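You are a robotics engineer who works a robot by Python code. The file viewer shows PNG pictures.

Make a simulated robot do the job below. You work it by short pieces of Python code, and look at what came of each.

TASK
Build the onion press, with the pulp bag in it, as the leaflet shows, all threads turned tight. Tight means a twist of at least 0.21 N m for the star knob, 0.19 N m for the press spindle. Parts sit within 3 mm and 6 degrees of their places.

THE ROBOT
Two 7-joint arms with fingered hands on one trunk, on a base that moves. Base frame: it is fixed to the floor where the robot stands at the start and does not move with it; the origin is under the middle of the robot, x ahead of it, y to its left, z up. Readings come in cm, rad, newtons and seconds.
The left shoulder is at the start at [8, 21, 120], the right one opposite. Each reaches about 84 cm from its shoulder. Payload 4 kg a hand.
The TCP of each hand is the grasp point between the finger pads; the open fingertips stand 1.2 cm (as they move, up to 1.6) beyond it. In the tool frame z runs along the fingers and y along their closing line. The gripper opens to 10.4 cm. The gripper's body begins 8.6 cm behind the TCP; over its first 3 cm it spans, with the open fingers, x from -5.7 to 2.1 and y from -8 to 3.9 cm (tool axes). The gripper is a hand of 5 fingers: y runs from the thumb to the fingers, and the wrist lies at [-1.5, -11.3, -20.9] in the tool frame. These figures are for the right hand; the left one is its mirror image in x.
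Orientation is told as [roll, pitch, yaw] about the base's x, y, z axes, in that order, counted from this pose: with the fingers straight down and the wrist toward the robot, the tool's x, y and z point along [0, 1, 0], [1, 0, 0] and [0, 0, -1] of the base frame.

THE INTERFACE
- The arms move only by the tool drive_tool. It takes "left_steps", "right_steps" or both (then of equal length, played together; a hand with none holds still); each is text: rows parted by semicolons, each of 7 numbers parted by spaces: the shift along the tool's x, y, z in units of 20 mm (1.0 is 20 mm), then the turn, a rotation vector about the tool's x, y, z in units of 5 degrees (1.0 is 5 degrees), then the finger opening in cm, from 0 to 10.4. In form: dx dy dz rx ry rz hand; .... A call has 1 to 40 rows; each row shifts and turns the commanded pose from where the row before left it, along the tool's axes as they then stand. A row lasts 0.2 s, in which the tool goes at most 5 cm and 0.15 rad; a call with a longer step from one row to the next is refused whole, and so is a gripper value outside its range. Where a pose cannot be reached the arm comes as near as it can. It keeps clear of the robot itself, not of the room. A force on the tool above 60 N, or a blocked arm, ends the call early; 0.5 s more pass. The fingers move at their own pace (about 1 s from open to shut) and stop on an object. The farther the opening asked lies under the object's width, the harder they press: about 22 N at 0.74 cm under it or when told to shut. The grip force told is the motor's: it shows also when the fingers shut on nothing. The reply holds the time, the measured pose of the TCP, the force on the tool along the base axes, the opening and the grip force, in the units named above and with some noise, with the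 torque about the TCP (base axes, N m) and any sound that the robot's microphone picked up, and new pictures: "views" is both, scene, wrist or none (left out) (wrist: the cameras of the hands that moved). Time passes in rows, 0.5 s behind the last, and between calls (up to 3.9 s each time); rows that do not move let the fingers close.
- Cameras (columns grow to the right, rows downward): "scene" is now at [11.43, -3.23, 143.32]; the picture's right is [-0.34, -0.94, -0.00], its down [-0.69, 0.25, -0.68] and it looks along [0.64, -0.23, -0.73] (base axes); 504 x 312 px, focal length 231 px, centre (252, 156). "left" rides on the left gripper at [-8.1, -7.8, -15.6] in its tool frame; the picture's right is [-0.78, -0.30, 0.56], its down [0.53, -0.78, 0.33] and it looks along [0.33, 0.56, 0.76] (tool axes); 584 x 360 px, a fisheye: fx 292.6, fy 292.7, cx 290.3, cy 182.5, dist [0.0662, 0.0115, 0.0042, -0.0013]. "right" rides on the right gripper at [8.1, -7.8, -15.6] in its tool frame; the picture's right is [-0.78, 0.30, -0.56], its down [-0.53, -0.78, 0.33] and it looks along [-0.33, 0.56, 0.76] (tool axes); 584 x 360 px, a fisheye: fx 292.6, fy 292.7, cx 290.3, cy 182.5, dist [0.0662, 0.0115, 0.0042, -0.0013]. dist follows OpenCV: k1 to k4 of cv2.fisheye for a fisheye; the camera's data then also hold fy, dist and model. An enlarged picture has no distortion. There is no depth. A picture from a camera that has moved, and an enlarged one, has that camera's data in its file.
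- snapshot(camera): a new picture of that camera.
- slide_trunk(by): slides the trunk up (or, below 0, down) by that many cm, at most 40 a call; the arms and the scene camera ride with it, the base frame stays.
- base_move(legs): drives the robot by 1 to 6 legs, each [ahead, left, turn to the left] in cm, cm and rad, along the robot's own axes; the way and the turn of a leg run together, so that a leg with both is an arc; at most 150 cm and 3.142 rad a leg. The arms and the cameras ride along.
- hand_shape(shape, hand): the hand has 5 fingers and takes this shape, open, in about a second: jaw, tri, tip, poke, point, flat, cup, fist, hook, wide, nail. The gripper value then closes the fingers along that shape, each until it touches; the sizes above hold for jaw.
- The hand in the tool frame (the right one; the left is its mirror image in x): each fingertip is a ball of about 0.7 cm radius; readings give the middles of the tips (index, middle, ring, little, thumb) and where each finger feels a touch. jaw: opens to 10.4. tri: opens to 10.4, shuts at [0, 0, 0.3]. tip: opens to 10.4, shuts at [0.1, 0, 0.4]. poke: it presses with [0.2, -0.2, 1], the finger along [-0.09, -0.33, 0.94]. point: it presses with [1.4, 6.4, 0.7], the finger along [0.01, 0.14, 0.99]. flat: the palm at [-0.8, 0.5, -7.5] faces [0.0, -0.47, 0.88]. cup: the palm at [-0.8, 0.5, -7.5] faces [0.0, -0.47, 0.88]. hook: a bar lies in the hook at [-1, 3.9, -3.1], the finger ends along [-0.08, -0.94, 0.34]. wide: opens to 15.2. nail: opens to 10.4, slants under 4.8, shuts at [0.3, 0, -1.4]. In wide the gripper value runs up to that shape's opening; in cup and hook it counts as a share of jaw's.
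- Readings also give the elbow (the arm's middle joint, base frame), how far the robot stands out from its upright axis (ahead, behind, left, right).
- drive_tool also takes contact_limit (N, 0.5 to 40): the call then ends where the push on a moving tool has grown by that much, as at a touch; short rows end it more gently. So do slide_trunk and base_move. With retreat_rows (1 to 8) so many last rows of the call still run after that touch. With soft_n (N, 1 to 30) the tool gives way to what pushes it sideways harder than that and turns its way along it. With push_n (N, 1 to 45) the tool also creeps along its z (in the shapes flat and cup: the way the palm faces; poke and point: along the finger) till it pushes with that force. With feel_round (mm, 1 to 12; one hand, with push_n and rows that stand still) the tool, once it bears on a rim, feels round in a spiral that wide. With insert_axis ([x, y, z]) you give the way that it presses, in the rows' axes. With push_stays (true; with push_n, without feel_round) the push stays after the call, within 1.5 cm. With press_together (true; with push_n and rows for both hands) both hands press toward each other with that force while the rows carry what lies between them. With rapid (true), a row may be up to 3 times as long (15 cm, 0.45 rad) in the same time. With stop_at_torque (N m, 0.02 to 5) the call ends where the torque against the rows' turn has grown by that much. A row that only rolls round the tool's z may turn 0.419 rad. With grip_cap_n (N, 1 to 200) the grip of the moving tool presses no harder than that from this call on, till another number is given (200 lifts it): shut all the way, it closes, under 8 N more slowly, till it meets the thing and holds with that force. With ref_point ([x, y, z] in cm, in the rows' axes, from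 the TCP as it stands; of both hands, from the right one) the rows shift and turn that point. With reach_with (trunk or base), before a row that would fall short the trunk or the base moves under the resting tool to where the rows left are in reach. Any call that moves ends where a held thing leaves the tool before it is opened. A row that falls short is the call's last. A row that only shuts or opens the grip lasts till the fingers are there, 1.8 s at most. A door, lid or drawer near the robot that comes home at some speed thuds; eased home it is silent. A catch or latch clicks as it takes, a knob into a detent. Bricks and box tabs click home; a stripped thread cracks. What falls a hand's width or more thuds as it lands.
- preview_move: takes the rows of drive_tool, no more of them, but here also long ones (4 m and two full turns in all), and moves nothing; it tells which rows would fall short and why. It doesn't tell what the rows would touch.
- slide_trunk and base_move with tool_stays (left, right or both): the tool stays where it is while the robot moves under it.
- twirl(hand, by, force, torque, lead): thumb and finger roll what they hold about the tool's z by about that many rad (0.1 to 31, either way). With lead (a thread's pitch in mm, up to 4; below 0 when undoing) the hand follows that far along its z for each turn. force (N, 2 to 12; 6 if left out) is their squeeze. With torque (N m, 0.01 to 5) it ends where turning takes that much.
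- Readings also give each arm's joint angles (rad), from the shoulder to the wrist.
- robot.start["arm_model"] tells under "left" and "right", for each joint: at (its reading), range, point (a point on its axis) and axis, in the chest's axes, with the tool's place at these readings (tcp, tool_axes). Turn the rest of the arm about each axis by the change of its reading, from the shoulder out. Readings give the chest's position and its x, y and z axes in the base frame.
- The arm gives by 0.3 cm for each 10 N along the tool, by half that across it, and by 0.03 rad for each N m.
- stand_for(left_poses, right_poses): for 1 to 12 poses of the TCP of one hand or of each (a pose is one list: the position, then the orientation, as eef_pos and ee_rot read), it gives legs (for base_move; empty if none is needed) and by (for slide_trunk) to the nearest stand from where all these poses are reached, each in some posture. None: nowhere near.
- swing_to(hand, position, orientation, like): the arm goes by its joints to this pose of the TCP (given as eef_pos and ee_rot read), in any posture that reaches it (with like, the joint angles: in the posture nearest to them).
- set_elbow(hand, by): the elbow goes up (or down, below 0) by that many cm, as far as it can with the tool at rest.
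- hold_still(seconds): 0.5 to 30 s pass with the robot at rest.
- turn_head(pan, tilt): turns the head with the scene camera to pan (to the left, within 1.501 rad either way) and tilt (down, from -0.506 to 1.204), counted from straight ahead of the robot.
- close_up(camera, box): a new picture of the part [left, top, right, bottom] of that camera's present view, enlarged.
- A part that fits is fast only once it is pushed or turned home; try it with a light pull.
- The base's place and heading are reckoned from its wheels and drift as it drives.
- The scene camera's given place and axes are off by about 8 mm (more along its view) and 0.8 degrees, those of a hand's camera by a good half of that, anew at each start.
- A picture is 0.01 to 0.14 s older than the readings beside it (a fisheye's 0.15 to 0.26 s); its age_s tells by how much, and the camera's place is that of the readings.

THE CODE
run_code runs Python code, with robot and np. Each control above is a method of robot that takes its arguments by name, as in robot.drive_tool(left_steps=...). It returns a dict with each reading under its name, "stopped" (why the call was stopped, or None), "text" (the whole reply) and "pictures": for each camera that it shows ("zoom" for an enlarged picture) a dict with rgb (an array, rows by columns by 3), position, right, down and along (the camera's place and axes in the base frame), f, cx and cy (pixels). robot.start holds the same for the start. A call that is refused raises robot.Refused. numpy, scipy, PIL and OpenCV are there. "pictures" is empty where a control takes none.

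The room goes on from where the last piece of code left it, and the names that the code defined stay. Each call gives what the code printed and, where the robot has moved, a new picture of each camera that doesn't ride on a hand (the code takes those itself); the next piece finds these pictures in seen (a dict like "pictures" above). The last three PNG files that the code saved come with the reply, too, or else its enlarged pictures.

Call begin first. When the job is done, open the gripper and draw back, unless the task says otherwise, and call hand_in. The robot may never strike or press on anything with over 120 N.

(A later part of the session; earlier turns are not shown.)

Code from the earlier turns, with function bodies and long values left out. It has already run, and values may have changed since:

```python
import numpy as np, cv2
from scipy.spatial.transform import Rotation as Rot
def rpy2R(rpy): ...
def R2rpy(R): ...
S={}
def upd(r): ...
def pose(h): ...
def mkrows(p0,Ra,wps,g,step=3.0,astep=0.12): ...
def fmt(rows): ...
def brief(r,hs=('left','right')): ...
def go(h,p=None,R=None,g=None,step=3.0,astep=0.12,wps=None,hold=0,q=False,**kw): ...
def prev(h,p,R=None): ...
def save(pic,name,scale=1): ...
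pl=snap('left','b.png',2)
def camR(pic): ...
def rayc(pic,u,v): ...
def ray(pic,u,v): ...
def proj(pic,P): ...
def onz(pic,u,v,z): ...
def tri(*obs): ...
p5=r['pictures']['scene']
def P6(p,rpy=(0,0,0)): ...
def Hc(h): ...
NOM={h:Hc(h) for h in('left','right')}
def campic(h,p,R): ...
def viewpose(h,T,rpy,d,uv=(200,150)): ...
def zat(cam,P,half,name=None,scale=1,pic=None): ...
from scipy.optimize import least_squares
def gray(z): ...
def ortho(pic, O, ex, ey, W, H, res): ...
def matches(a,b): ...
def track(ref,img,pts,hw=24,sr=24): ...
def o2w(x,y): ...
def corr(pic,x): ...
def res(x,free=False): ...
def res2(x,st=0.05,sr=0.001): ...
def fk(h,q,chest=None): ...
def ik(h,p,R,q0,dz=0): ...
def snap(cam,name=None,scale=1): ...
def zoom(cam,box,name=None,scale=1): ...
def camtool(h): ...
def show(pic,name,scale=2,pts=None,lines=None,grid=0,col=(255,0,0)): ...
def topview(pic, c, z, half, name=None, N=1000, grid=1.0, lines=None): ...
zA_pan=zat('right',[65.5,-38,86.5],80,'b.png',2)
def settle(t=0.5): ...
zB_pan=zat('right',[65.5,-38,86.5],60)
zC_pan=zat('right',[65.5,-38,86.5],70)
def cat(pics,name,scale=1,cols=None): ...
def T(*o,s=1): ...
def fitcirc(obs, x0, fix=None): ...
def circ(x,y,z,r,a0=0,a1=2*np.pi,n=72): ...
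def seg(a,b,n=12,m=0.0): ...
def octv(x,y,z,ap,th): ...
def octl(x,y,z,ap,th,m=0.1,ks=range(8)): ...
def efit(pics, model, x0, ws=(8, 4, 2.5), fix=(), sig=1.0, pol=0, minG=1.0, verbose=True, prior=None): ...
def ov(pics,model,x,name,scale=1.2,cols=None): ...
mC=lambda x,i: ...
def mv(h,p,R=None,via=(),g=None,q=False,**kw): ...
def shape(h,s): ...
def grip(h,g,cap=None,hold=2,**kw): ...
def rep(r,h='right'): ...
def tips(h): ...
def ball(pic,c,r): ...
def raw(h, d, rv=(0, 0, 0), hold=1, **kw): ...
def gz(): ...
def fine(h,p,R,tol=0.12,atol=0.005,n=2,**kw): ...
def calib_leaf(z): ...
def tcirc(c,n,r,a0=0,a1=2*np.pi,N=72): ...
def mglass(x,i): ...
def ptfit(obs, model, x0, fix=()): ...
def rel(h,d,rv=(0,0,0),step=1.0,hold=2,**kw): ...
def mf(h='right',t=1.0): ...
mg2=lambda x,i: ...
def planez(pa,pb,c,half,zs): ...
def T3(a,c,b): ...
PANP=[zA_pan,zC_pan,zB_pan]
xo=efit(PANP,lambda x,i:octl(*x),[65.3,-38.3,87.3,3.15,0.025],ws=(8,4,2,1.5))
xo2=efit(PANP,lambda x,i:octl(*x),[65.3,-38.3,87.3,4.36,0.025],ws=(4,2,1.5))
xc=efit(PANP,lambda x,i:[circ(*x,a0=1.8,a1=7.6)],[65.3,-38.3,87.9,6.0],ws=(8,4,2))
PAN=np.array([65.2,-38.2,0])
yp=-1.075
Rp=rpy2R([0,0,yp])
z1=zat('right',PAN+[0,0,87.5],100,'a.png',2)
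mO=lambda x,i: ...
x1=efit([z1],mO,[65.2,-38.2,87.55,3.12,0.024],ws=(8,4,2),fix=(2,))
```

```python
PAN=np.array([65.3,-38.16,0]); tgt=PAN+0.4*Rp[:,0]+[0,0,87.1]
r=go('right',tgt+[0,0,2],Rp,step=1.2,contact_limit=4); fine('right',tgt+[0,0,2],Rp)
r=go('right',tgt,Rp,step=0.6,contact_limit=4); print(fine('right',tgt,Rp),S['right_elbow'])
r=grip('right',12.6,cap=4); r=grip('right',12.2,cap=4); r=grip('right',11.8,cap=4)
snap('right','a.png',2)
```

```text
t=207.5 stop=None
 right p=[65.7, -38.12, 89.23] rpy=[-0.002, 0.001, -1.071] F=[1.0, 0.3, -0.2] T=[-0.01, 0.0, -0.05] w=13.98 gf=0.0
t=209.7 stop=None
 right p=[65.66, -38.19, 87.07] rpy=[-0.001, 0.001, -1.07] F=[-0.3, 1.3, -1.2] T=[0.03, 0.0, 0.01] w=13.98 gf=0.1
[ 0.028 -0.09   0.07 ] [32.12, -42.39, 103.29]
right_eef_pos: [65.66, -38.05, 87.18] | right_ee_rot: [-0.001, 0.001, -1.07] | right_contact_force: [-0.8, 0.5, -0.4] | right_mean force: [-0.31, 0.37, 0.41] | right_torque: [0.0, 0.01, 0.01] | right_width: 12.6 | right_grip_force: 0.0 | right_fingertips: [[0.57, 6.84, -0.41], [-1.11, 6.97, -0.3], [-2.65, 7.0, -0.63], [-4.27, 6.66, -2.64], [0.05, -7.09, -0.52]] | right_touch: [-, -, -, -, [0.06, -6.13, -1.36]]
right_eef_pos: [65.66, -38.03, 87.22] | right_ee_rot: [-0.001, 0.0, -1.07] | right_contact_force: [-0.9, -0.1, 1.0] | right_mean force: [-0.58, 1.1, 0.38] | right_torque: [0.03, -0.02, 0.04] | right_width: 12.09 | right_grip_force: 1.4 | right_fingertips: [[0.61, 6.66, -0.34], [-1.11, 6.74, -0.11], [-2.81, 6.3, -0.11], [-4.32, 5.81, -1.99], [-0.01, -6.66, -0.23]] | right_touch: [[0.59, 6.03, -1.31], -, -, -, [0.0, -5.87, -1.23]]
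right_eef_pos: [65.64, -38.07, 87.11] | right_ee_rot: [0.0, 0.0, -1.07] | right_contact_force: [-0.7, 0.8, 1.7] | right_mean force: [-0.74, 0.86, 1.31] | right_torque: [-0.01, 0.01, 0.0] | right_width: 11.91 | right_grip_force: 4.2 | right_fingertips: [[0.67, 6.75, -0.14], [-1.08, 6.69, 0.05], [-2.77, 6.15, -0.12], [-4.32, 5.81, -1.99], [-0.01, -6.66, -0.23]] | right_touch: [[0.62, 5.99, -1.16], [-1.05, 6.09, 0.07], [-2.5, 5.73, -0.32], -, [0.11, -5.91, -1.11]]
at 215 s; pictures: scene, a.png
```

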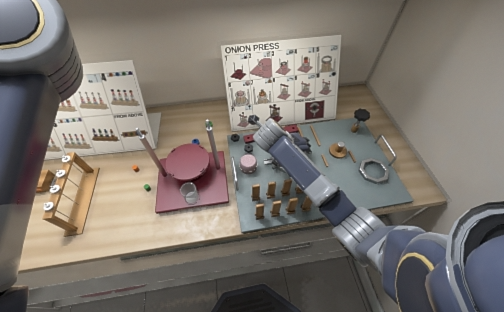

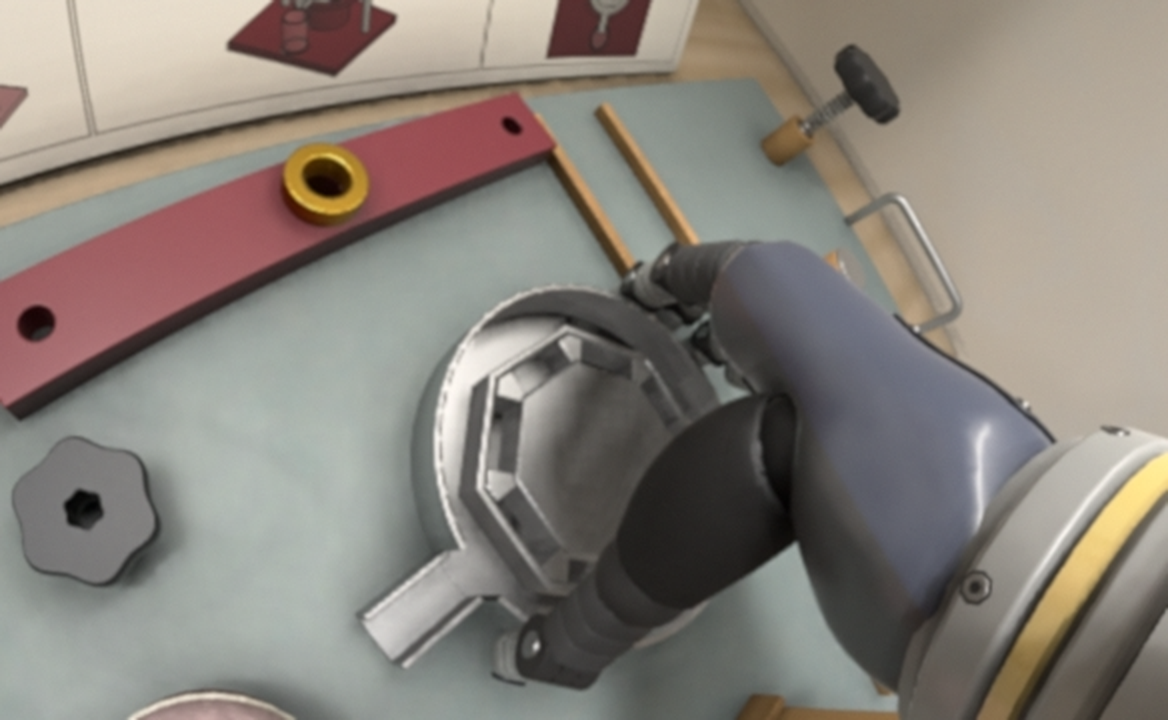

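```python
r=grip('right',11.4,cap=10,hold=3)
r=rel('right',[0,0,1.0],step=0.3); rep(r); print(mf())
z1=zat('right',pose('right')[0]+[0,0,0.5],110,'a.png',2)
```

```text
right_eef_pos: [65.81, -37.9, 87.19] | right_ee_rot: [-0.001, 0.001, -1.07] | right_contact_force: [-1.4, 1.8, 2.3] | right_mean force: [-1.31, 1.05, 2.32] | right_torque: [0.06, 0.06, 0.01] | right_width: 11.88 | right_grip_force: 10.5 | right_fingertips: [[0.67, 6.75, -0.14], [-1.08, 6.69, 0.05], [-2.82, 6.22, -0.1], [-4.32, 5.81, -1.99], [0.02, -6.42, -0.1]] | right_touch: [[0.59, 6.14, -1.22], [-0.99, 6.12, -0.13], [-2.49, 5.79, -0.43], -, [-0.04, -5.78, -1.08]]
right_eef_pos: [65.69, -38.03, 87.95] | right_ee_rot: [0.001, -0.001, -1.075] | right_contact_force: [0.3, 0.2, -3.3] | right_mean force: [-0.35, -0.11, -3.96] | right_torque: [0.02, -0.03, 0.02] | right_width: 11.85 | right_grip_force: 10.1 | right_fingertips: [[0.67, 6.75, -0.14], [-1.08, 6.69, 0.05], [-2.82, 6.22, -0.1], [-4.32, 5.81, -1.99], [-0.09, -6.48, -0.1]] | right_touch: [[0.57, 6.14, -1.18], [-1.01, 6.16, -0.07], [-2.52, 5.74, -0.32], -, [-0.03, -5.75, -1.01]]
[ 0.28 -0.18 -4.11]
at 218 s; pictures: scene, a.png
```

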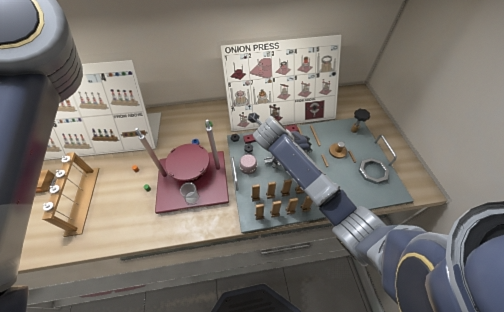

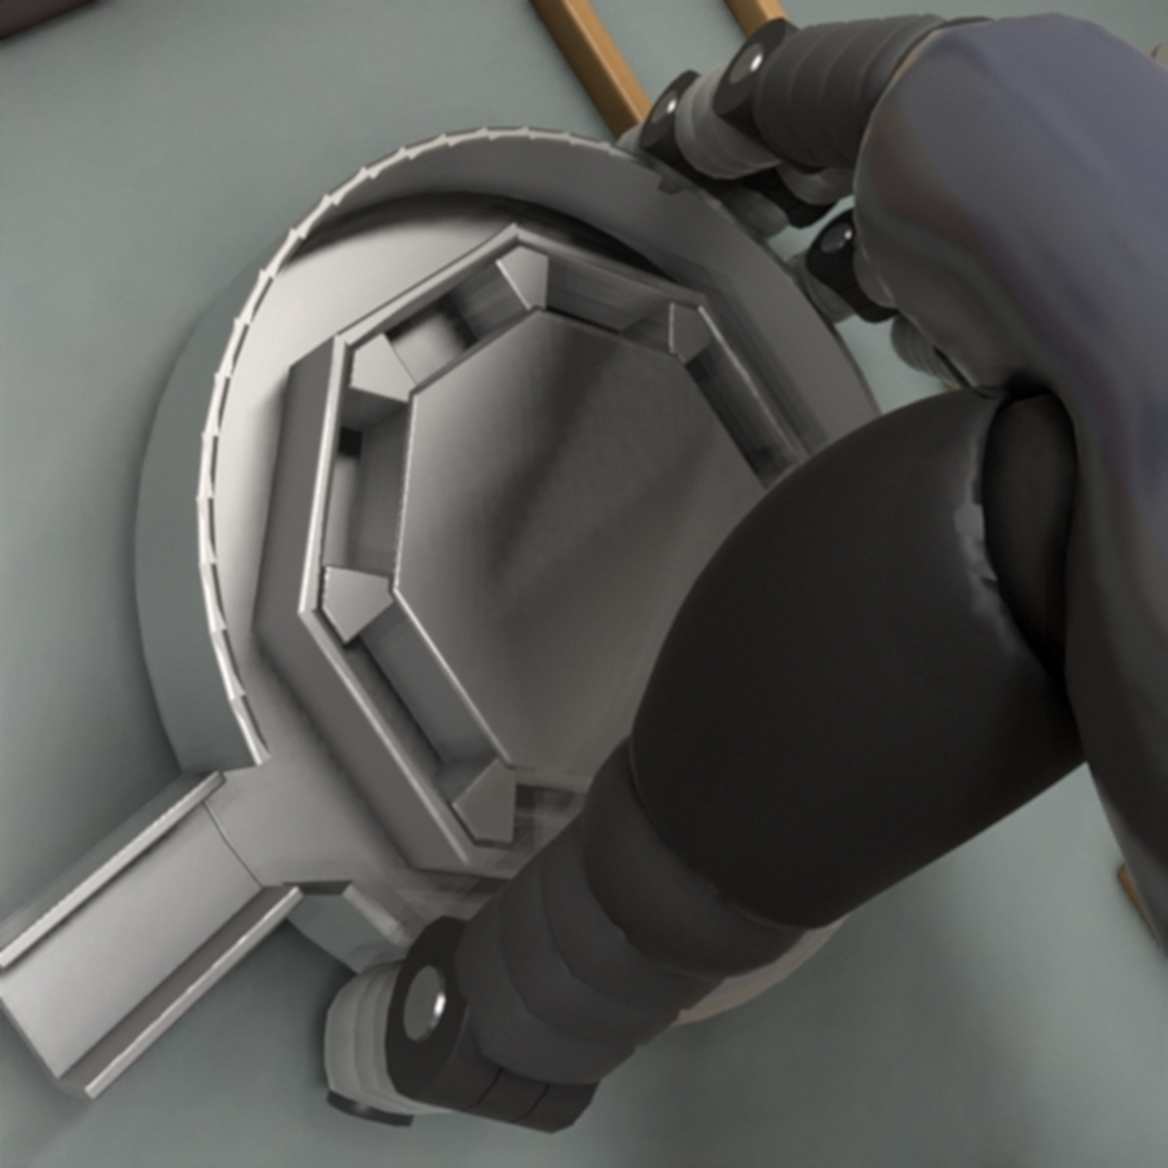

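```python
r=grip('right',11.1,cap=15,hold=2)
r=rel('right',[0,0,4],step=0.7); r=rel('right',[-1,0,9],step=1.5); rep(r)
settle()
z1=zat('right',pose('right')[0]+[0,0,0.5],115)
def xf(x,Ls):
    M=Rot.from_rotvec([x[3],x[4],0]).as_matrix()@Rot.from_rotvec([0,0,x[5]]).as_matrix(); return [L@M.T+x[:3] for L in Ls]
# pan frame: origin at the top of the octagon, spout along -x
pan_all=octl(0,0,0,3.125,0)+octl(0,0,0,4.3,0)+[circ(0,0,0.55,5.98,-2.9,2.9)]
pan_vis=octl(0,0,0,3.125,0,ks=(0,1,2,3,7))+octl(0,0,0,4.3,0,ks=(0,1,2,3,7))+[circ(0,0,0.55,5.98,0.6,2.9)]
p,R=pose('right'); c=p-0.4*R[:,0]+[0,0,0.45]
x0=np.r_[c,0,0,0.026-np.pi/2]
x1=efit([z1],lambda x,i:xf(x,octl(0,0,0,3.125,0,ks=(0,1,2,3,7))+[circ(0,0,0.55,5.98,0.6,2.9)]),x0,ws=(8,5,3,2))
show(z1,'a.png',2,lines=xf(x1,pan_all),col=(0,255,0)); print(x0)
```

```text
right_eef_pos: [65.68, -38.04, 87.95] | right_ee_rot: [0.001, -0.001, -1.075] | right_contact_force: [-0.4, 0.2, -4.3] | right_mean force: [0.03, 0.11, -4.2] | right_torque: [0.03, 0.0, 0.01] | right_width: 11.84 | right_grip_force: 15.5 | right_fingertips: [[0.62, 6.66, -0.15], [-1.05, 6.73, -0.07], [-2.78, 6.26, -0.06], [-4.32, 5.81, -1.99], [0.0, -6.27, -0.12]] | right_touch: [[0.6, 6.18, -1.19], [-0.9, 6.19, -0.16], [-2.49, 5.74, -0.38], -, [0.1, -5.68, -0.92]]
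right_eef_pos: [64.79, -38.12, 101.05] | right_ee_rot: [0.001, -0.001, -1.075] | right_contact_force: [-0.2, -0.4, -5.0] | right_mean force: [-0.26, -0.11, -3.74] | right_torque: [0.02, 0.0, -0.06] | right_width: 11.56 | right_grip_force: 14.9 | right_fingertips: [[0.65, 6.66, -0.2], [-1.15, 6.59, 0.0], [-2.74, 6.17, -0.05], [-4.32, 5.81, -1.99], [-0.02, -6.34, -0.09]] | right_touch: [[0.61, 6.09, -1.12], [-1.03, 6.14, 0.0], [-2.43, 5.82, -0.29], -, [0.04, -5.78, -0.96]]
fit [ 64.523 -38.712 101.077  -0.039   0.023  -1.564] n 105 med px 0.50 inl 0.82
[ 64.478 -38.29  101.48    0.      0.     -1.545]
at 223 s; pictures: scene, a.png
```

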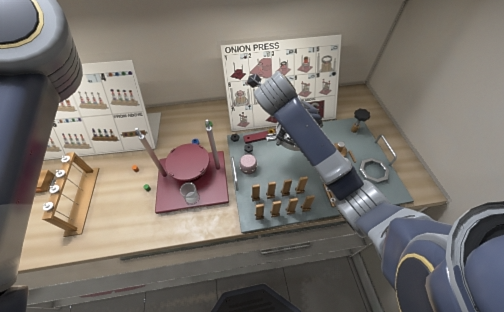

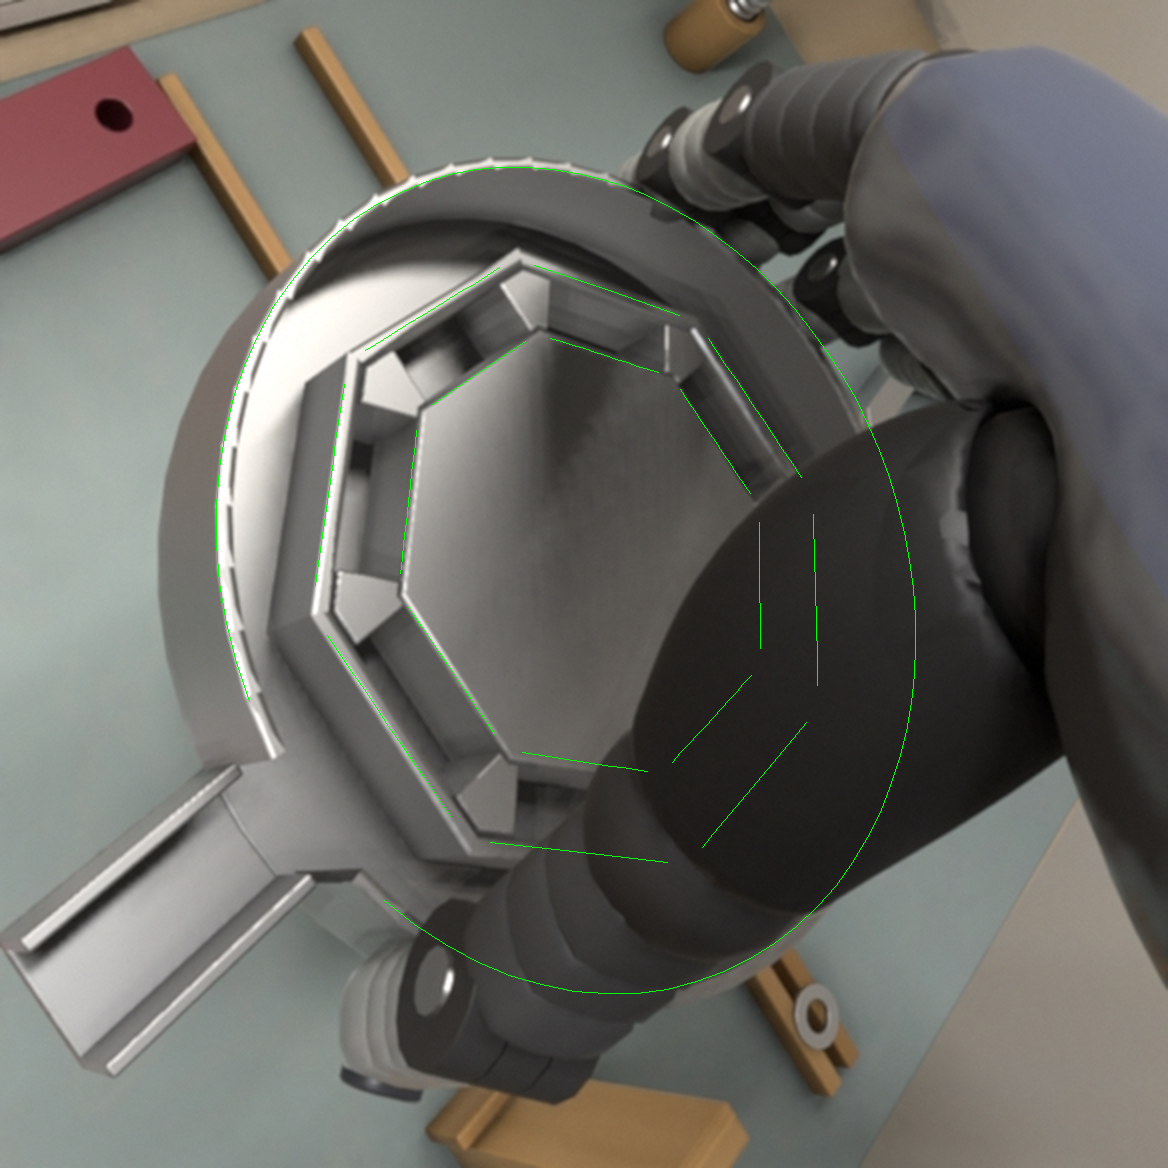

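```python
def pnp(obs,x0,fix=(),tf=None):
    # obs: (pic, Pmodel, (u,v), scale)
    x0=np.array(x0,float); free=[k for k in range(6) if k not in fix]
    def f(y):
        x=x0.copy(); x[free]=y
        return np.concatenate([proj(pic,xf(x,[np.array([P],float)])[0])[0]-np.array(uv)/s for pic,P,uv,s in obs])
    s=least_squares(f,x0[free],loss='soft_l1'); x0[free]=s.x; print('pnp',x0,'res',np.round(np.linalg.norm(s.fun.reshape(-1,2),axis=1),1)); return x0
def ov_(ap,deg,z=0): r=ap/np.cos(np.pi/8); return [r*np.cos(np.radians(deg)),r*np.sin(np.radians(deg)),z]
obs=[(z1,ov_(3.125,a),uv,2) for a,uv in [(157.5,(404,597)),(112.5,(424,411)),(67.5,(545,333)),(22.5,(678,380)),(202.5,(512,757))]]+[(z1,ov_(4.32,a),uv,2) for a,uv in [(157.5,(313,614)),(112.5,(350,355)),(67.5,(522,252)),(22.5,(695,319)),(202.5,(476,850))]]+[(z1,[-8.75,0.8,-0.5],(25,947),2),(z1,[-8.75,-0.8,-0.5],(110,1070),2)]
x1=pnp(obs,x0)
show(z1,'a.png',1.5,lines=xf(x1,pan_all),col=(0,255,0))
p,R=pose('right'); print(R.T@(x1[:3]-p))
```

```text
pnp [ 64.524 -38.362 101.626   0.      0.008  -1.572] res [1.2 0.2 1.4 0.7 2.3 0.5 0.7 0.7 3.9 3.8 1.9 0.8]
[-0.393  0.086 -0.596]
at 223 s; pictures: a.png
```

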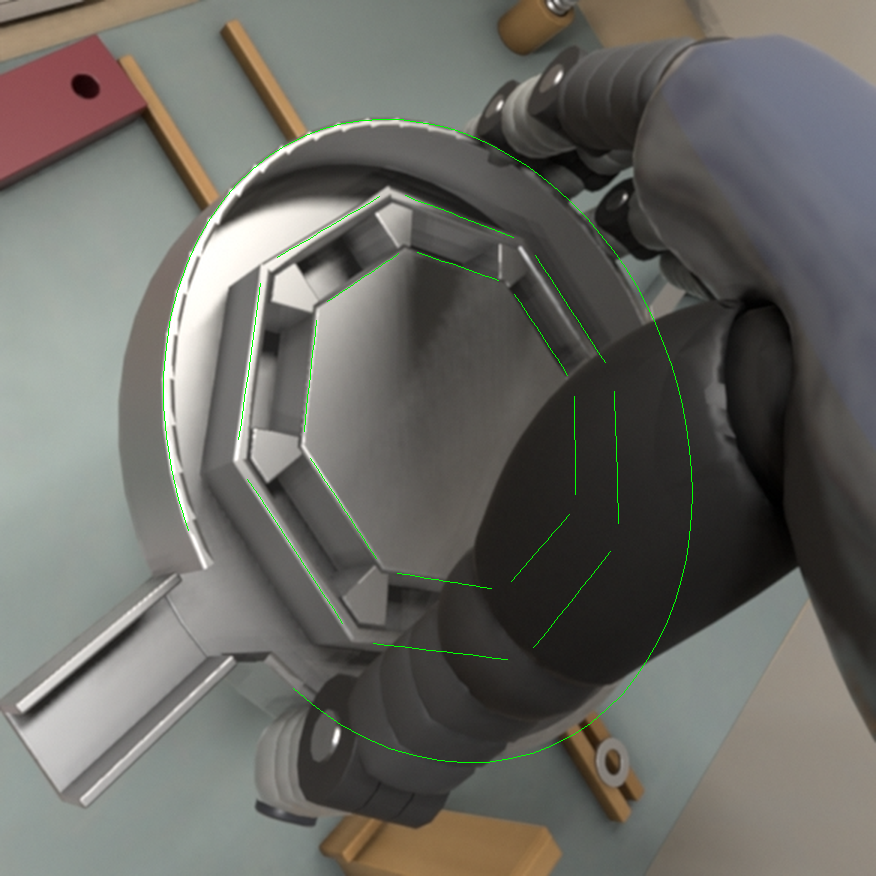

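```python
PC=np.array([66.62,-5.03,0]); PYAW=-0.035
p,R=pose('right'); pan_t=R.T@(x1[:3]-p); yt=S['right_ee_rot'][2]+(PYAW-x1[5]); Rt=rpy2R([0,0,yt]); print(yt)
tp=PC-(Rt@pan_t)*[1,1,0]
prev('right',tp+[0,0,114],Rt); prev('right',tp+[0,0,94],Rt)
mv('right',tp+[0,0,114],yt,via=[([63,-38,112],-0.6),([63,-30,114],yt)],step=2,astep=0.08)
print(mf())
mv('right',tp+[0,0,105],yt,step=1.2,contact_limit=5)
zoom('scene',[130,100,260,215],'b.png',2); snap('right','a.png',2)
```

```text
0.4615791743325377
every row is in reach
right fingertips at the last pose, as now bent (base frame): [[71.8, -1.1, 114.2], [72.6, -2.6, 114.0], [73.0, -4.3, 114.0], [73.3, -5.8, 116.0], [60.4, -7.4, 114.1]]
every row is in reach
right fingertips at the last pose, as now bent (base frame): [[71.8, -1.1, 94.2], [72.6, -2.6, 94.0], [73.0, -4.3, 94.0], [73.3, -5.9, 96.0], [60.5, -7.4, 94.1]]
right at [66.29, -4.72, 114.1] [-0.006, 0.004, 0.464] err [-0.078 -0.004  0.1  ] elbow [42.3, -25.59, 113.06] q [-0.442, 1.037, -0.243, 1.339, 0.103, -1.716, 0.22] w 11.56 gf 14.7
[ 0.   -0.03 -4.48]
right at [66.6, -4.66, 105.04] [0.003, -0.002, 0.457] err [0.232 0.056 0.04 ] elbow [38.87, -28.14, 108.39] q [-0.424, 0.826, -0.262, 1.347, 0.066, -1.508, 0.23] w 11.76 gf 14.8
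at 238 s; pictures: scene, b.png, a.png
```

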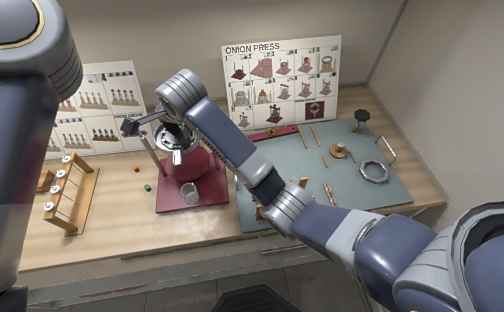

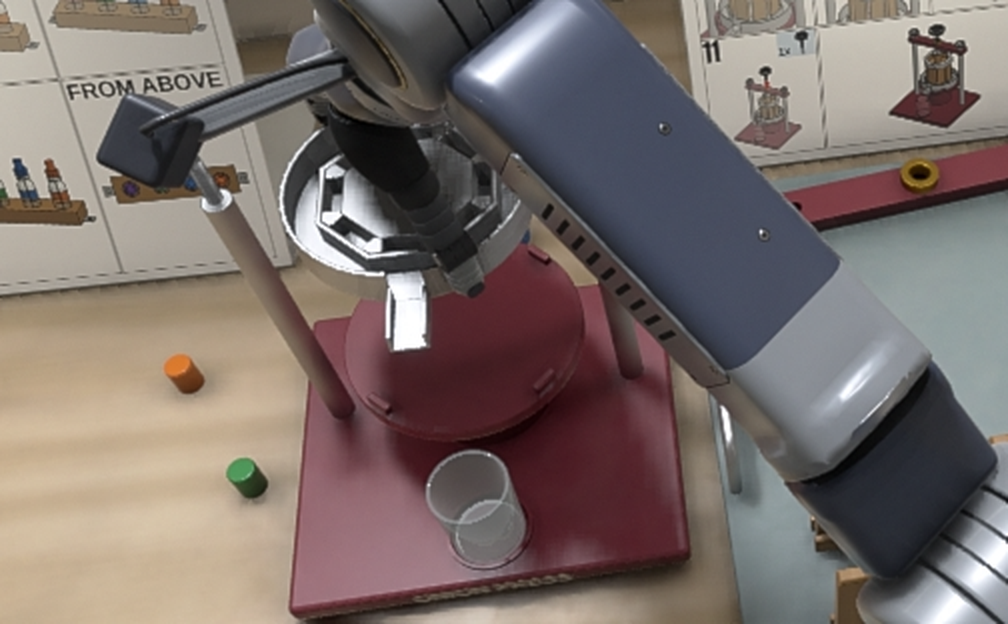

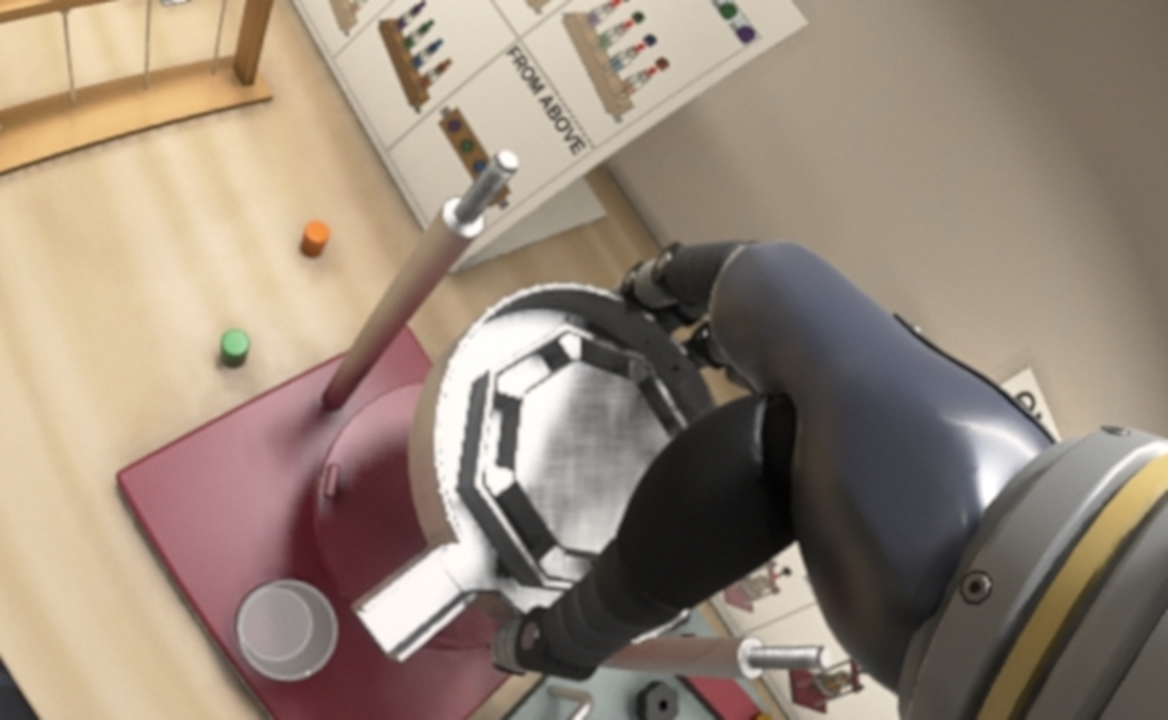

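```python
mv('right',tp+[0,0,95.3],yt,step=1.0,contact_limit=4)
settle()
z1=zat('right',pose('right')[0]+[0,0,0],125)
def lugs(c=PC,yaw=PYAW):
    out=[]
    for k in range(4):
        a=yaw+np.pi/4+k*np.pi/2; er=np.array([np.cos(a),np.sin(a),0]); et=np.array([-er[1],er[0],0]); o=np.array([c[0],c[1],93.42])+6.41*er
        out.append(np.array([o+er*i*0.2+et*j*0.6 for i,j in((-1,-1),(-1,1),(1,1),(1,-1),(-1,-1))]))
    return out
p,R=pose('right'); xpn=np.r_[p+R@pan_t,0,0,PYAW]
show(z1,'a.png',2,lines=xf(xpn,pan_all)+lugs()+[circ(PC[0],PC[1],92.9,6.79)],col=(0,255,0))
zs1=zoom('scene',[160,140,220,195]); show(zs1,'b.png',2,lines=xf(xpn,pan_all)+lugs()+[circ(PC[0],PC[1],92.9,6.79)],col=(0,255,0))
```

```text
right at [66.28, -4.75, 95.37] [-0.003, 0.001, 0.46] err [-0.088 -0.034  0.07 ] elbow [35.42, -29.31, 104.83] q [-0.421, 0.661, -0.283, 1.257, 0.024, -1.262, 0.241] w 11.66 gf 15.0
at 245 s; pictures: scene, a.png, b.png
```

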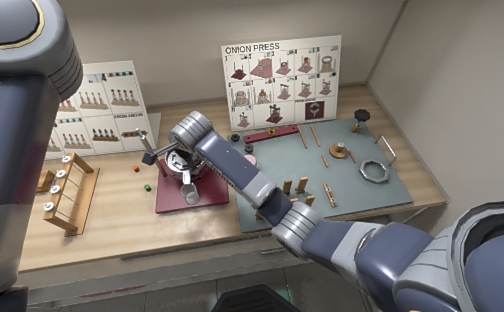

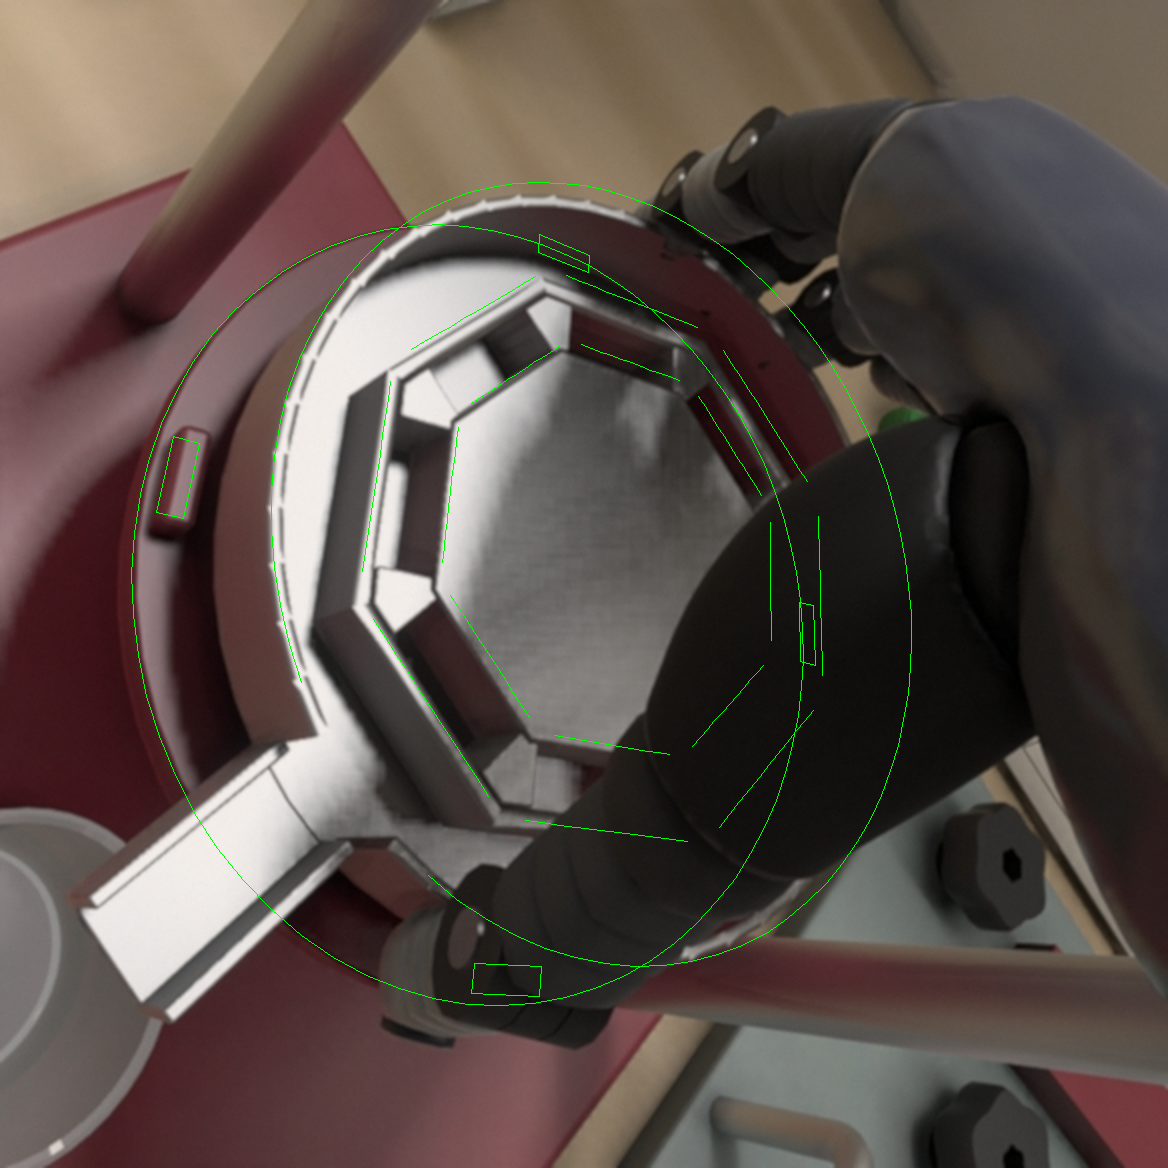

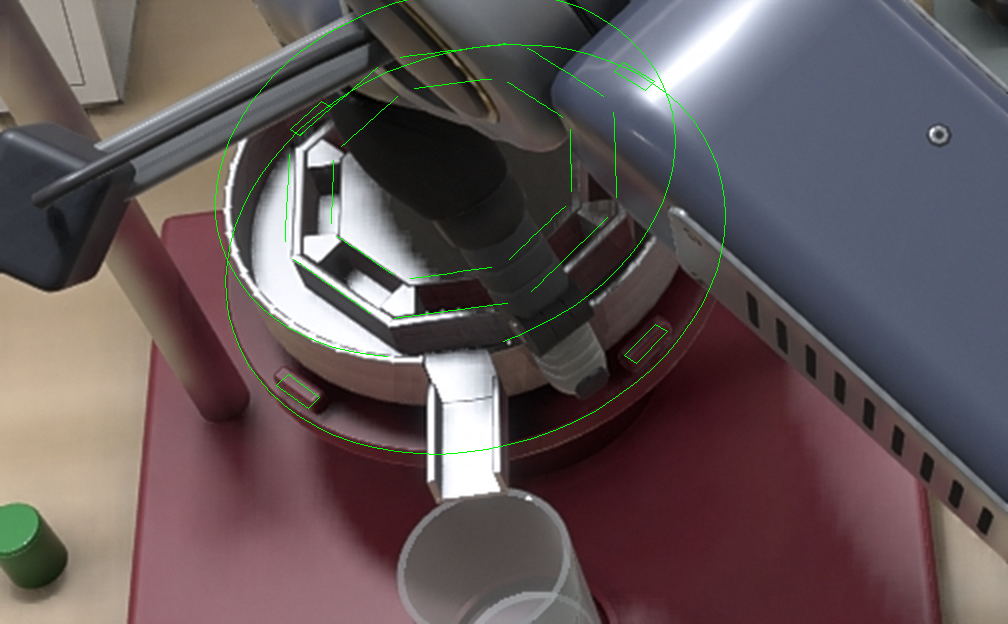

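```python
obs=[(z1,ov_(3.125,a),uv,2) for a,uv in [(157.5,(437,592)),(112.5,(455,424)),(67.5,(564,352)),(22.5,(688,400)),(202.5,(536,738))]]+[(z1,ov_(4.32,a),uv,2) for a,uv in [(157.5,(355,607)),(112.5,(390,372)),(67.5,(543,276)),(22.5,(703,340)),(202.5,(501,826))]]+[(z1,[-8.75,0.8,-0.5],(92,903),2),(z1,[-8.75,-0.8,-0.5],(170,1017),2)]
x1=pnp(obs,xpn)
xl=efit([z1],lambda x,i:[circ(*x,a0=1.5,a1=2.9)],[66.66,-5.06,92.9,6.79],ws=(5,3,2),fix=(2,3))
print('lug',onz(z1,187/2,477/2,93.42),lugs()[1][:4].mean(0))
print('scene lugs',onz(zs1,297/2,386/2,93.42),onz(zs1,648/2,339/2,93.42),lugs()[2][:4].mean(0))
obs=[(zs1,ov_(3.125,a),uv,2) for a,uv in [(157.5,(412,285)),(112.5,(339,237)),(67.5,(342,160))]]+[(zs1,ov_(4.32,a),uv,2) for a,uv in [(157.5,(393,323)),(112.5,(292,259)),(67.5,(297,150))]]+[(zs1,[-8.75,0.8,-0.5],(429,482),2),(zs1,[-8.75,-0.8,-0.5],(502,477),2)]
x2=pnp(obs,x1,fix=(2,3,4))
show(z1,'a.png',1.5,lines=xf(x1,pan_all)+[circ(*xl)],col=(0,255,0))
```

```text
pnp [66.541 -5.179 95.727 -0.02  -0.003 -0.039] res [1.6 0.6 0.2 2.8 1.  0.4 0.8 2.2 3.3 1.1 0.9 0.7]
fit [66.658 -5.099 92.9    6.79 ] n 72 med px 0.24 inl 1.00
lug [62.356 -0.405 93.42 ] [62.249 -0.342 93.42 ]
scene lugs [62.43  -0.313 93.42 ] [62.067 -9.463 93.42 ] [61.932 -9.401 93.42 ]
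pnp [66.517 -5.209 95.727 -0.02  -0.003 -0.031] res [1.2 0.7 0.6 2.5 0.9 0.7 2.1 4. ]
at 245 s; pictures: a.png
```

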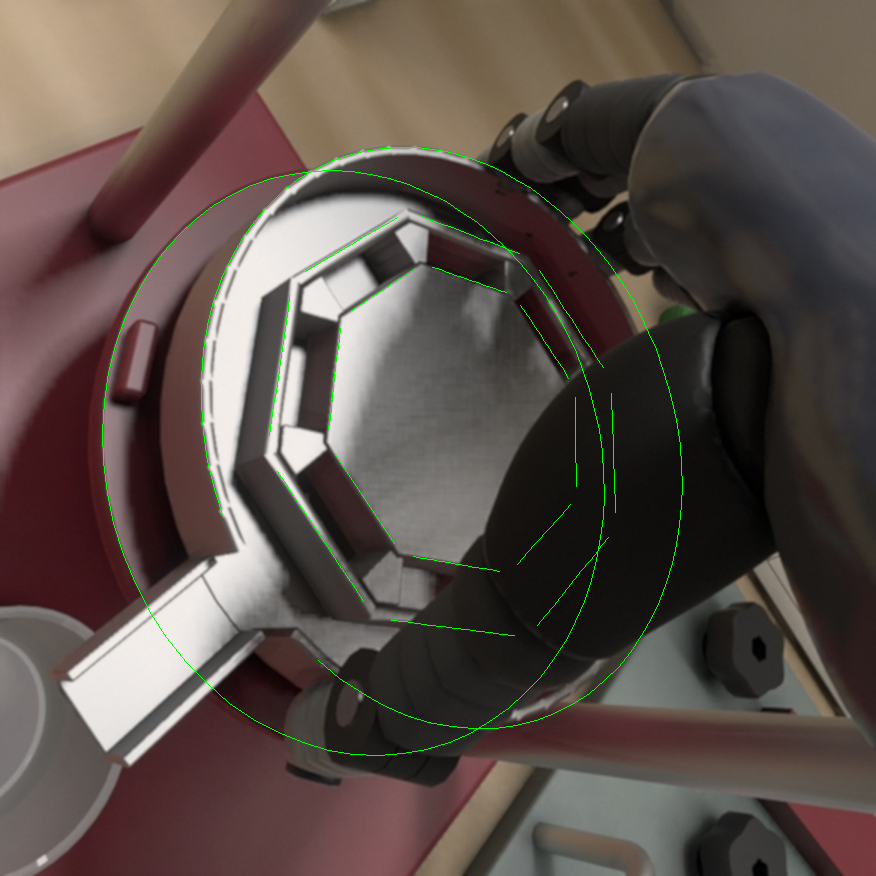

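```python
r=raw('right',[0.17,0.10,-0.5]); print(S['right_eef_pos'],mf(t=0.5))
for i in range(9):
    r=raw('right',[0,0,-0.18]); f=mf(t=0.5); print(S['right_eef_pos'],f,S['right_torque'])
    if f[2]>-0.5: break
z1=zat('right',pose('right')[0]+[0,0,0],125,'a.png',2); zs1=zoom('scene',[160,140,220,195],'b.png',2)
```

```text
[66.39, -4.73, 94.9] [-0.43 -0.63 -4.39]
[66.36, -4.74, 94.59] [-0.04 -0.54 -3.8 ] [0.0, -0.01, -0.02]
[66.41, -4.6, 94.51] [-2.01  0.14 -3.27] [-0.04, 0.0, 0.0]
[66.49, -4.62, 94.58] [-1.99  0.1  -0.82] [-0.07, 0.05, 0.0]
[66.47, -4.63, 94.57] [-0.45  1.27  3.09] [-0.06, 0.07, -0.03]
at 250 s; pictures: scene, a.png, b.png
```

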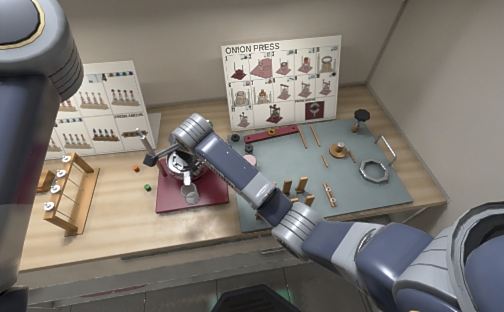

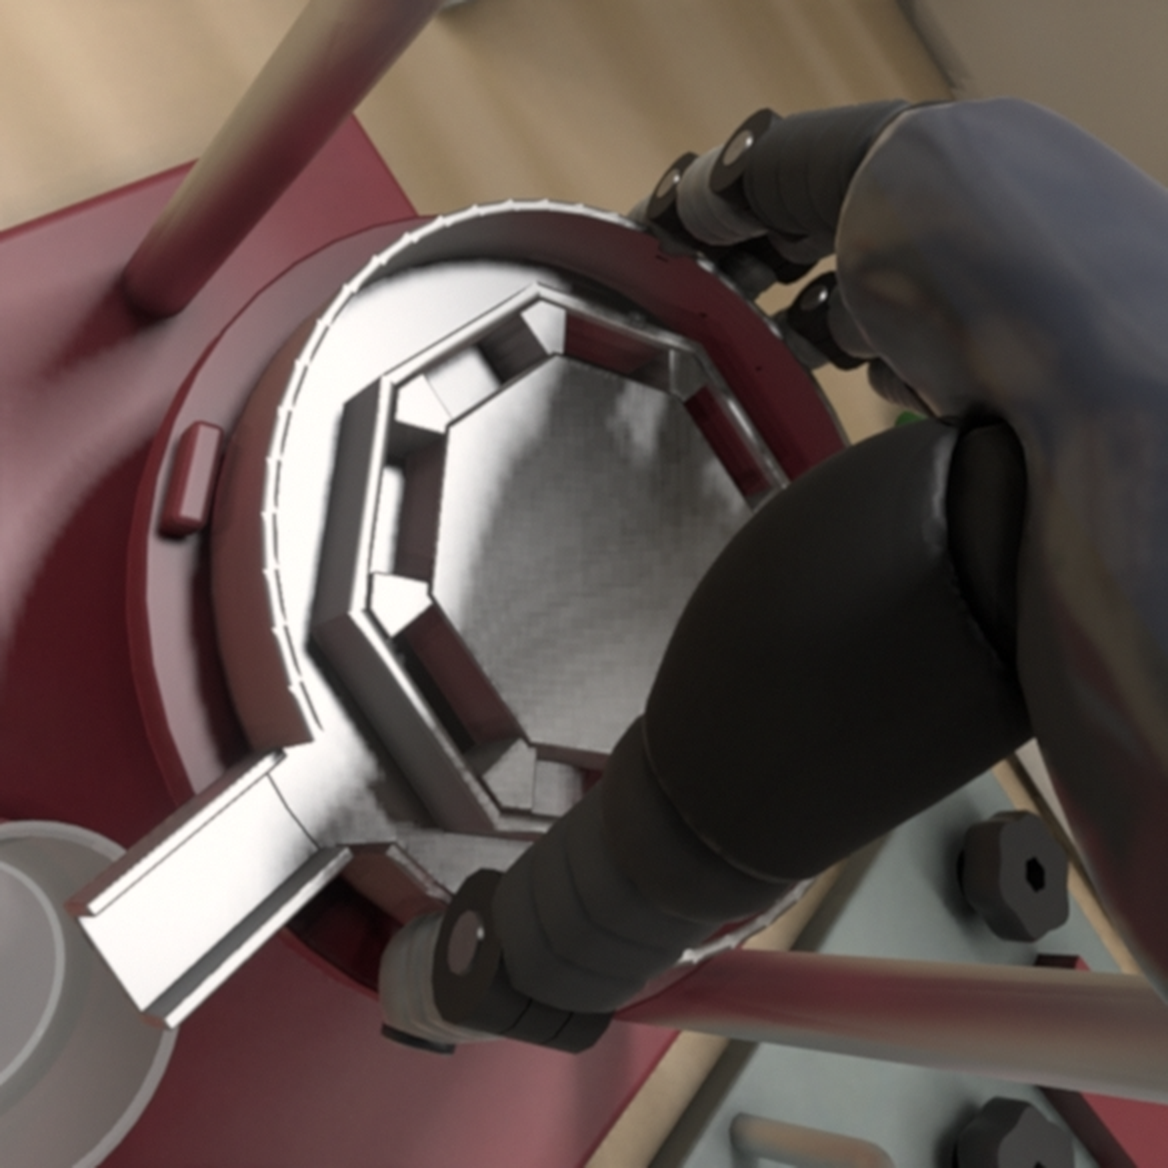

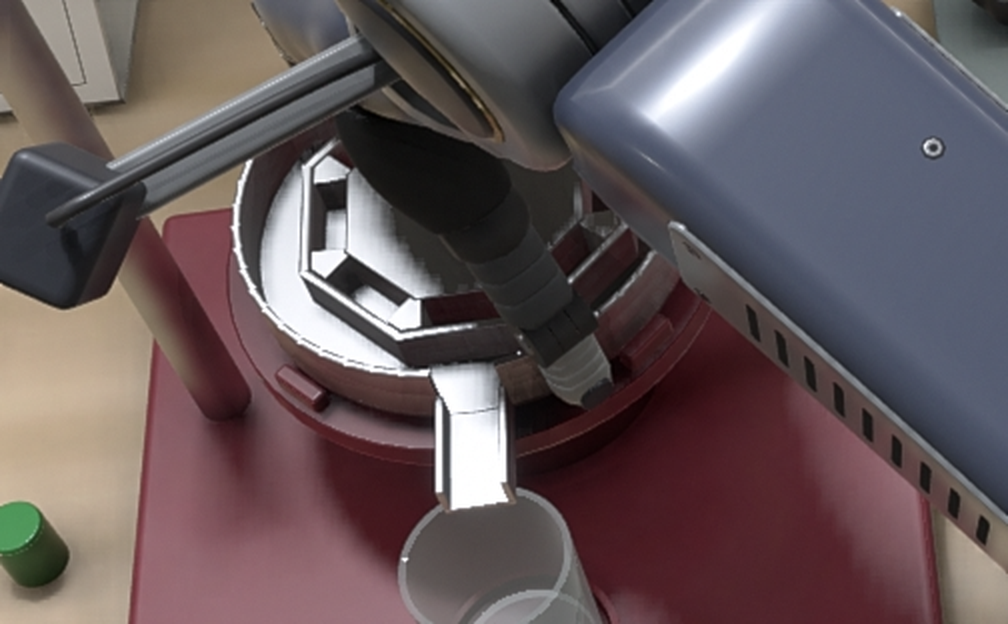

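```python
obs=[(z1,ov_(3.125,a),uv,2) for a,uv in [(157.5,(433,597)),(112.5,(450,428)),(67.5,(559,356)),(22.5,(685,402)),(202.5,(534,743))]]+[(z1,ov_(4.32,a),uv,2) for a,uv in [(157.5,(351,613)),(112.5,(384,377)),(67.5,(536,281)),(22.5,(698,343)),(202.5,(499,831))]]+[(z1,[-8.75,0.8,-0.5],(91,912),2),(z1,[-8.75,-0.8,-0.5],(171,1024),2)]
x1=pnp(obs,x1)
xl=efit([z1],lambda x,i:[circ(*x,a0=1.3,a1=2.9)],[66.66,-5.06,92.9,6.79],ws=(5,3,2),fix=(2,3))
for zz in(92.7,92.9,93.1,93.3): print(zz,[np.round(np.linalg.norm(onz(z1,u/2,v/2,zz)[:2]-x1[:2]),2) for u,v in[(211,580),(228,690),(240,400)]])
print(S['left_joint angles'])
HANDPTS=np.array([[x,y,z] for x in(-5.8,2.4) for y in(-7,7.4) for z in(-12,1.1)]+[[-1.5,-11.3,-20.9],[8.1,-7.8,-15.6]])
def handpts(h,p,R): return p+(HANDPTS*([-1,1,1] if h=='left' else 1))@R.T
for rpy,uv,d in [((0,-0.6,-0.6),(450,130),38),((0,-0.8,-0.6),(450,150),38),((0,-0.8,-0.9),(420,110),38),((0.3,-0.8,-0.6),(450,150),38),((-0.3,-0.8,-0.6),(450,150),38),((0,-0.7,-0.3),(500,150),38)]:
    p,R=viewpose('left',[66,-5,94],rpy,d,uv); q,e,pp=ik('left',p,R,np.array([-1.2,1.0,0.8,1.9,-0.8,-1.2,0]))
    print(rpy,p,'cam',p+R@NOM['left'][0],'minz',handpts('left',p,R)[:,2].min().round(1),q,round(e,2),pp[3])
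print('rack',tri((pl,374,97),(p5,148,72)))
```

```text
pnp [66.588 -5.041 95.024 -0.028 -0.006 -0.03 ] res [1.5 0.3 0.5 3.1 0.5 0.1 0.5 1.8 3.1 0.9 0.9 1.1]
fit [66.649 -5.028 92.9    6.79 ] n 72 med px 0.22 inl 1.00
92.7 [np.float64(5.76), np.float64(5.75), np.float64(6.0)]
92.9 [np.float64(5.83), np.float64(5.82), np.float64(6.03)]
93.1 [np.float64(5.89), np.float64(5.89), np.float64(6.06)]
93.3 [np.float64(5.96), np.float64(5.96), np.float64(6.09)]
[-0.154, 1.995, 1.105, 1.906, -1.478, -1.986, -1.703]
(0, -0.6, -0.6) [ 60.308  17.757 103.161] cam [ 43.141  19.72  111.618] minz 98.3 [-0.12   0.697  1.361  1.657  0.604 -1.985 -1.493] 0.0 [ 38.419   2.29  106.635]
(0, -0.8, -0.6) [ 58.681  17.271 101.474] cam [ 40.379  20.011 106.728] minz 95.7 [-0.159  0.602  1.526  1.59   0.849 -1.987 -1.585] 0.0 [ 36.219   1.84  105.121]
(0, -0.8, -0.9) [64.306 19.52  95.622] cam [ 47.63   27.546 100.876] minz 89.8 [ 0.311  0.794  1.202  0.874  0.551 -1.987 -1.915] 0.0 [ 40.302  11.111 108.325]
(0.3, -0.8, -0.6) [ 53.222  13.588 103.83 ] cam [ 34.345  11.57  106.936] minz 97.6 [-0.042 -0.347  0.753  2.032  1.569 -1.032 -1.488] 0.0 [  8.228   5.591 102.189]
(-0.3, -0.8, -0.6) [64.403 19.232 97.963] cam [ 47.908  26.759 104.394] minz 91.0 [ 0.253  0.802  1.262  0.967  0.581 -1.987 -1.65 ] 0.0 [ 40.787   9.953 108.579]
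(0, -0.7, -0.3) [ 57.09   17.736 105.671] cam [ 39.376  14.764 112.561] minz 100.3 [-0.485  0.479  1.656  1.976  0.875 -1.718 -1.278] 0.0 [ 31.288  -1.806 103.38 ]
rack (array([55.867, 29.625, 97.662]), array([0.519, 0.519]))
at 250 s; pictures: none, as the robot has not moved
```

```python
shape('left','fist')
pL,RL=viewpose('left',[66,-5,94],(0.3,-0.8,-0.6),41,(450,150)); print(pL)
prev('left',pL+[0,0,6],RL)
mv('left',pL+[0,0,6],RL,step=2,astep=0.08)
mv('left',pL,RL,step=1.5,contact_limit=5)
settle()
snap('left','a.png',1.5); zl=zat('left',[66.6,-5,94],60,'b.png',2)
```

```text
[ 50.723  14.897 104.852]
left hand would fall short: row 4, 5, 6, 7 (row 4: the arm would meet the robot's body; short by 0.5 cm and 0.017 rad; another posture of the arm reaches the last pose; with reach_with the robot looks for a place from which the rows are in reach)
left fingertips at the last pose, as now bent (base frame): [[46.3, 15.2, 113.9], [46.9, 16.5, 114.0], [46.8, 18.1, 114.7], [47.1, 19.2, 115.0], [49.8, 12.1, 113.4]]
left at [49.04, 19.3, 118.04] [0.087, -0.462, -0.27] err [-1.683  4.403  7.188] elbow [46.42, 1.6, 142.66] q [-0.094, 2.011, 1.665, 2.306, -1.049, -2.011, -2.382] w 0.02 gf 0.1
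time_s: 254.2
left_eef_pos: [49.04, 19.3, 118.04]
left_ee_rot: [0.087, -0.462, -0.27]
left_contact_force: [-0.3, 0.8, 0.3]
left_torque: [0.0, 0.0, 0.03]
left_width: 0.02
left_grip_force: 0.1
left_shape: fist
left_fingertips: [[-0.49, -0.64, -5.67], [0.89, -0.65, -5.7], [2.54, -1.09, -6.23], [3.68, -0.99, -6.66], [-1.99, 1.72, -2.0]]
left_joint angles: [-0.094, 2.011, 1.665, 2.306, -1.049, -2.011, -2.382]
left_elbow: [46.42, 1.6, 142.66]
left hand out of reach, approached as far as the arm can: row 8 (row 8: the arm would meet the robot's body; short by 1.2 cm and 0.052 rad)
right_eef_pos: [66.46, -4.63, 94.57]
right_ee_rot: [-0.005, -0.002, 0.464]
right_contact_force: [-0.7, 1.0, 4.1]
right_torque: [-0.09, 0.07, 0.13]
right_width: 11.63
right_grip_force: 14.9
right_shape: wide
right_fingertips: [[0.6, 6.56, -0.25], [-1.19, 6.64, -0.02], [-2.81, 6.07, -0.1], [-4.32, 5.81, -1.99], [-0.02, -6.44, -0.02]]
right_touch: [[0.65, 5.98, -0.95], [-0.99, 6.01, -0.03], [-2.53, 5.76, -0.08], -, [0.0, -5.94, -0.93]]
right_joint angles: [-0.421, 0.658, -0.283, 1.229, 0.024, -1.23, 0.237]
right_elbow: [35.45, -29.62, 104.93]
left joints allow a turn about the tool's z of: [0.0, 0.0]
trunk travel left (down, up): [-67.3, 16.7]
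robot x, y, heading: [11.6, -14.78, -0.005]
stands out: [62.8, 27.0, 44.5, 29.4]
chest position: [11.97, -14.82, 129.78]
chest axes: [[1.0, 0.0004, -0.0019], [-0.0004, 1.0, -0.0007], [0.0019, 0.0007, 1.0]]
head pan, tilt: [-0.201, 0.951]
Traceback (most recent call last):
  File "code59", line 5, in <module>
    mv('left',pL+[0,0,6],RL,step=2,astep=0.08)
    ~~^^^^^^^^^^^^^^^^^^^^^^^^^^^^^^^^^^^^^^^^
  File "code27", line 18, in mv
    if np.linalg.norm(e)>0.4: print(S['text']); raise RuntimeError('short')
                                                ^^^^^^^^^^^^^^^^^^^^^^^^^^^
RuntimeError: short
at 254 s; pictures: scene
```

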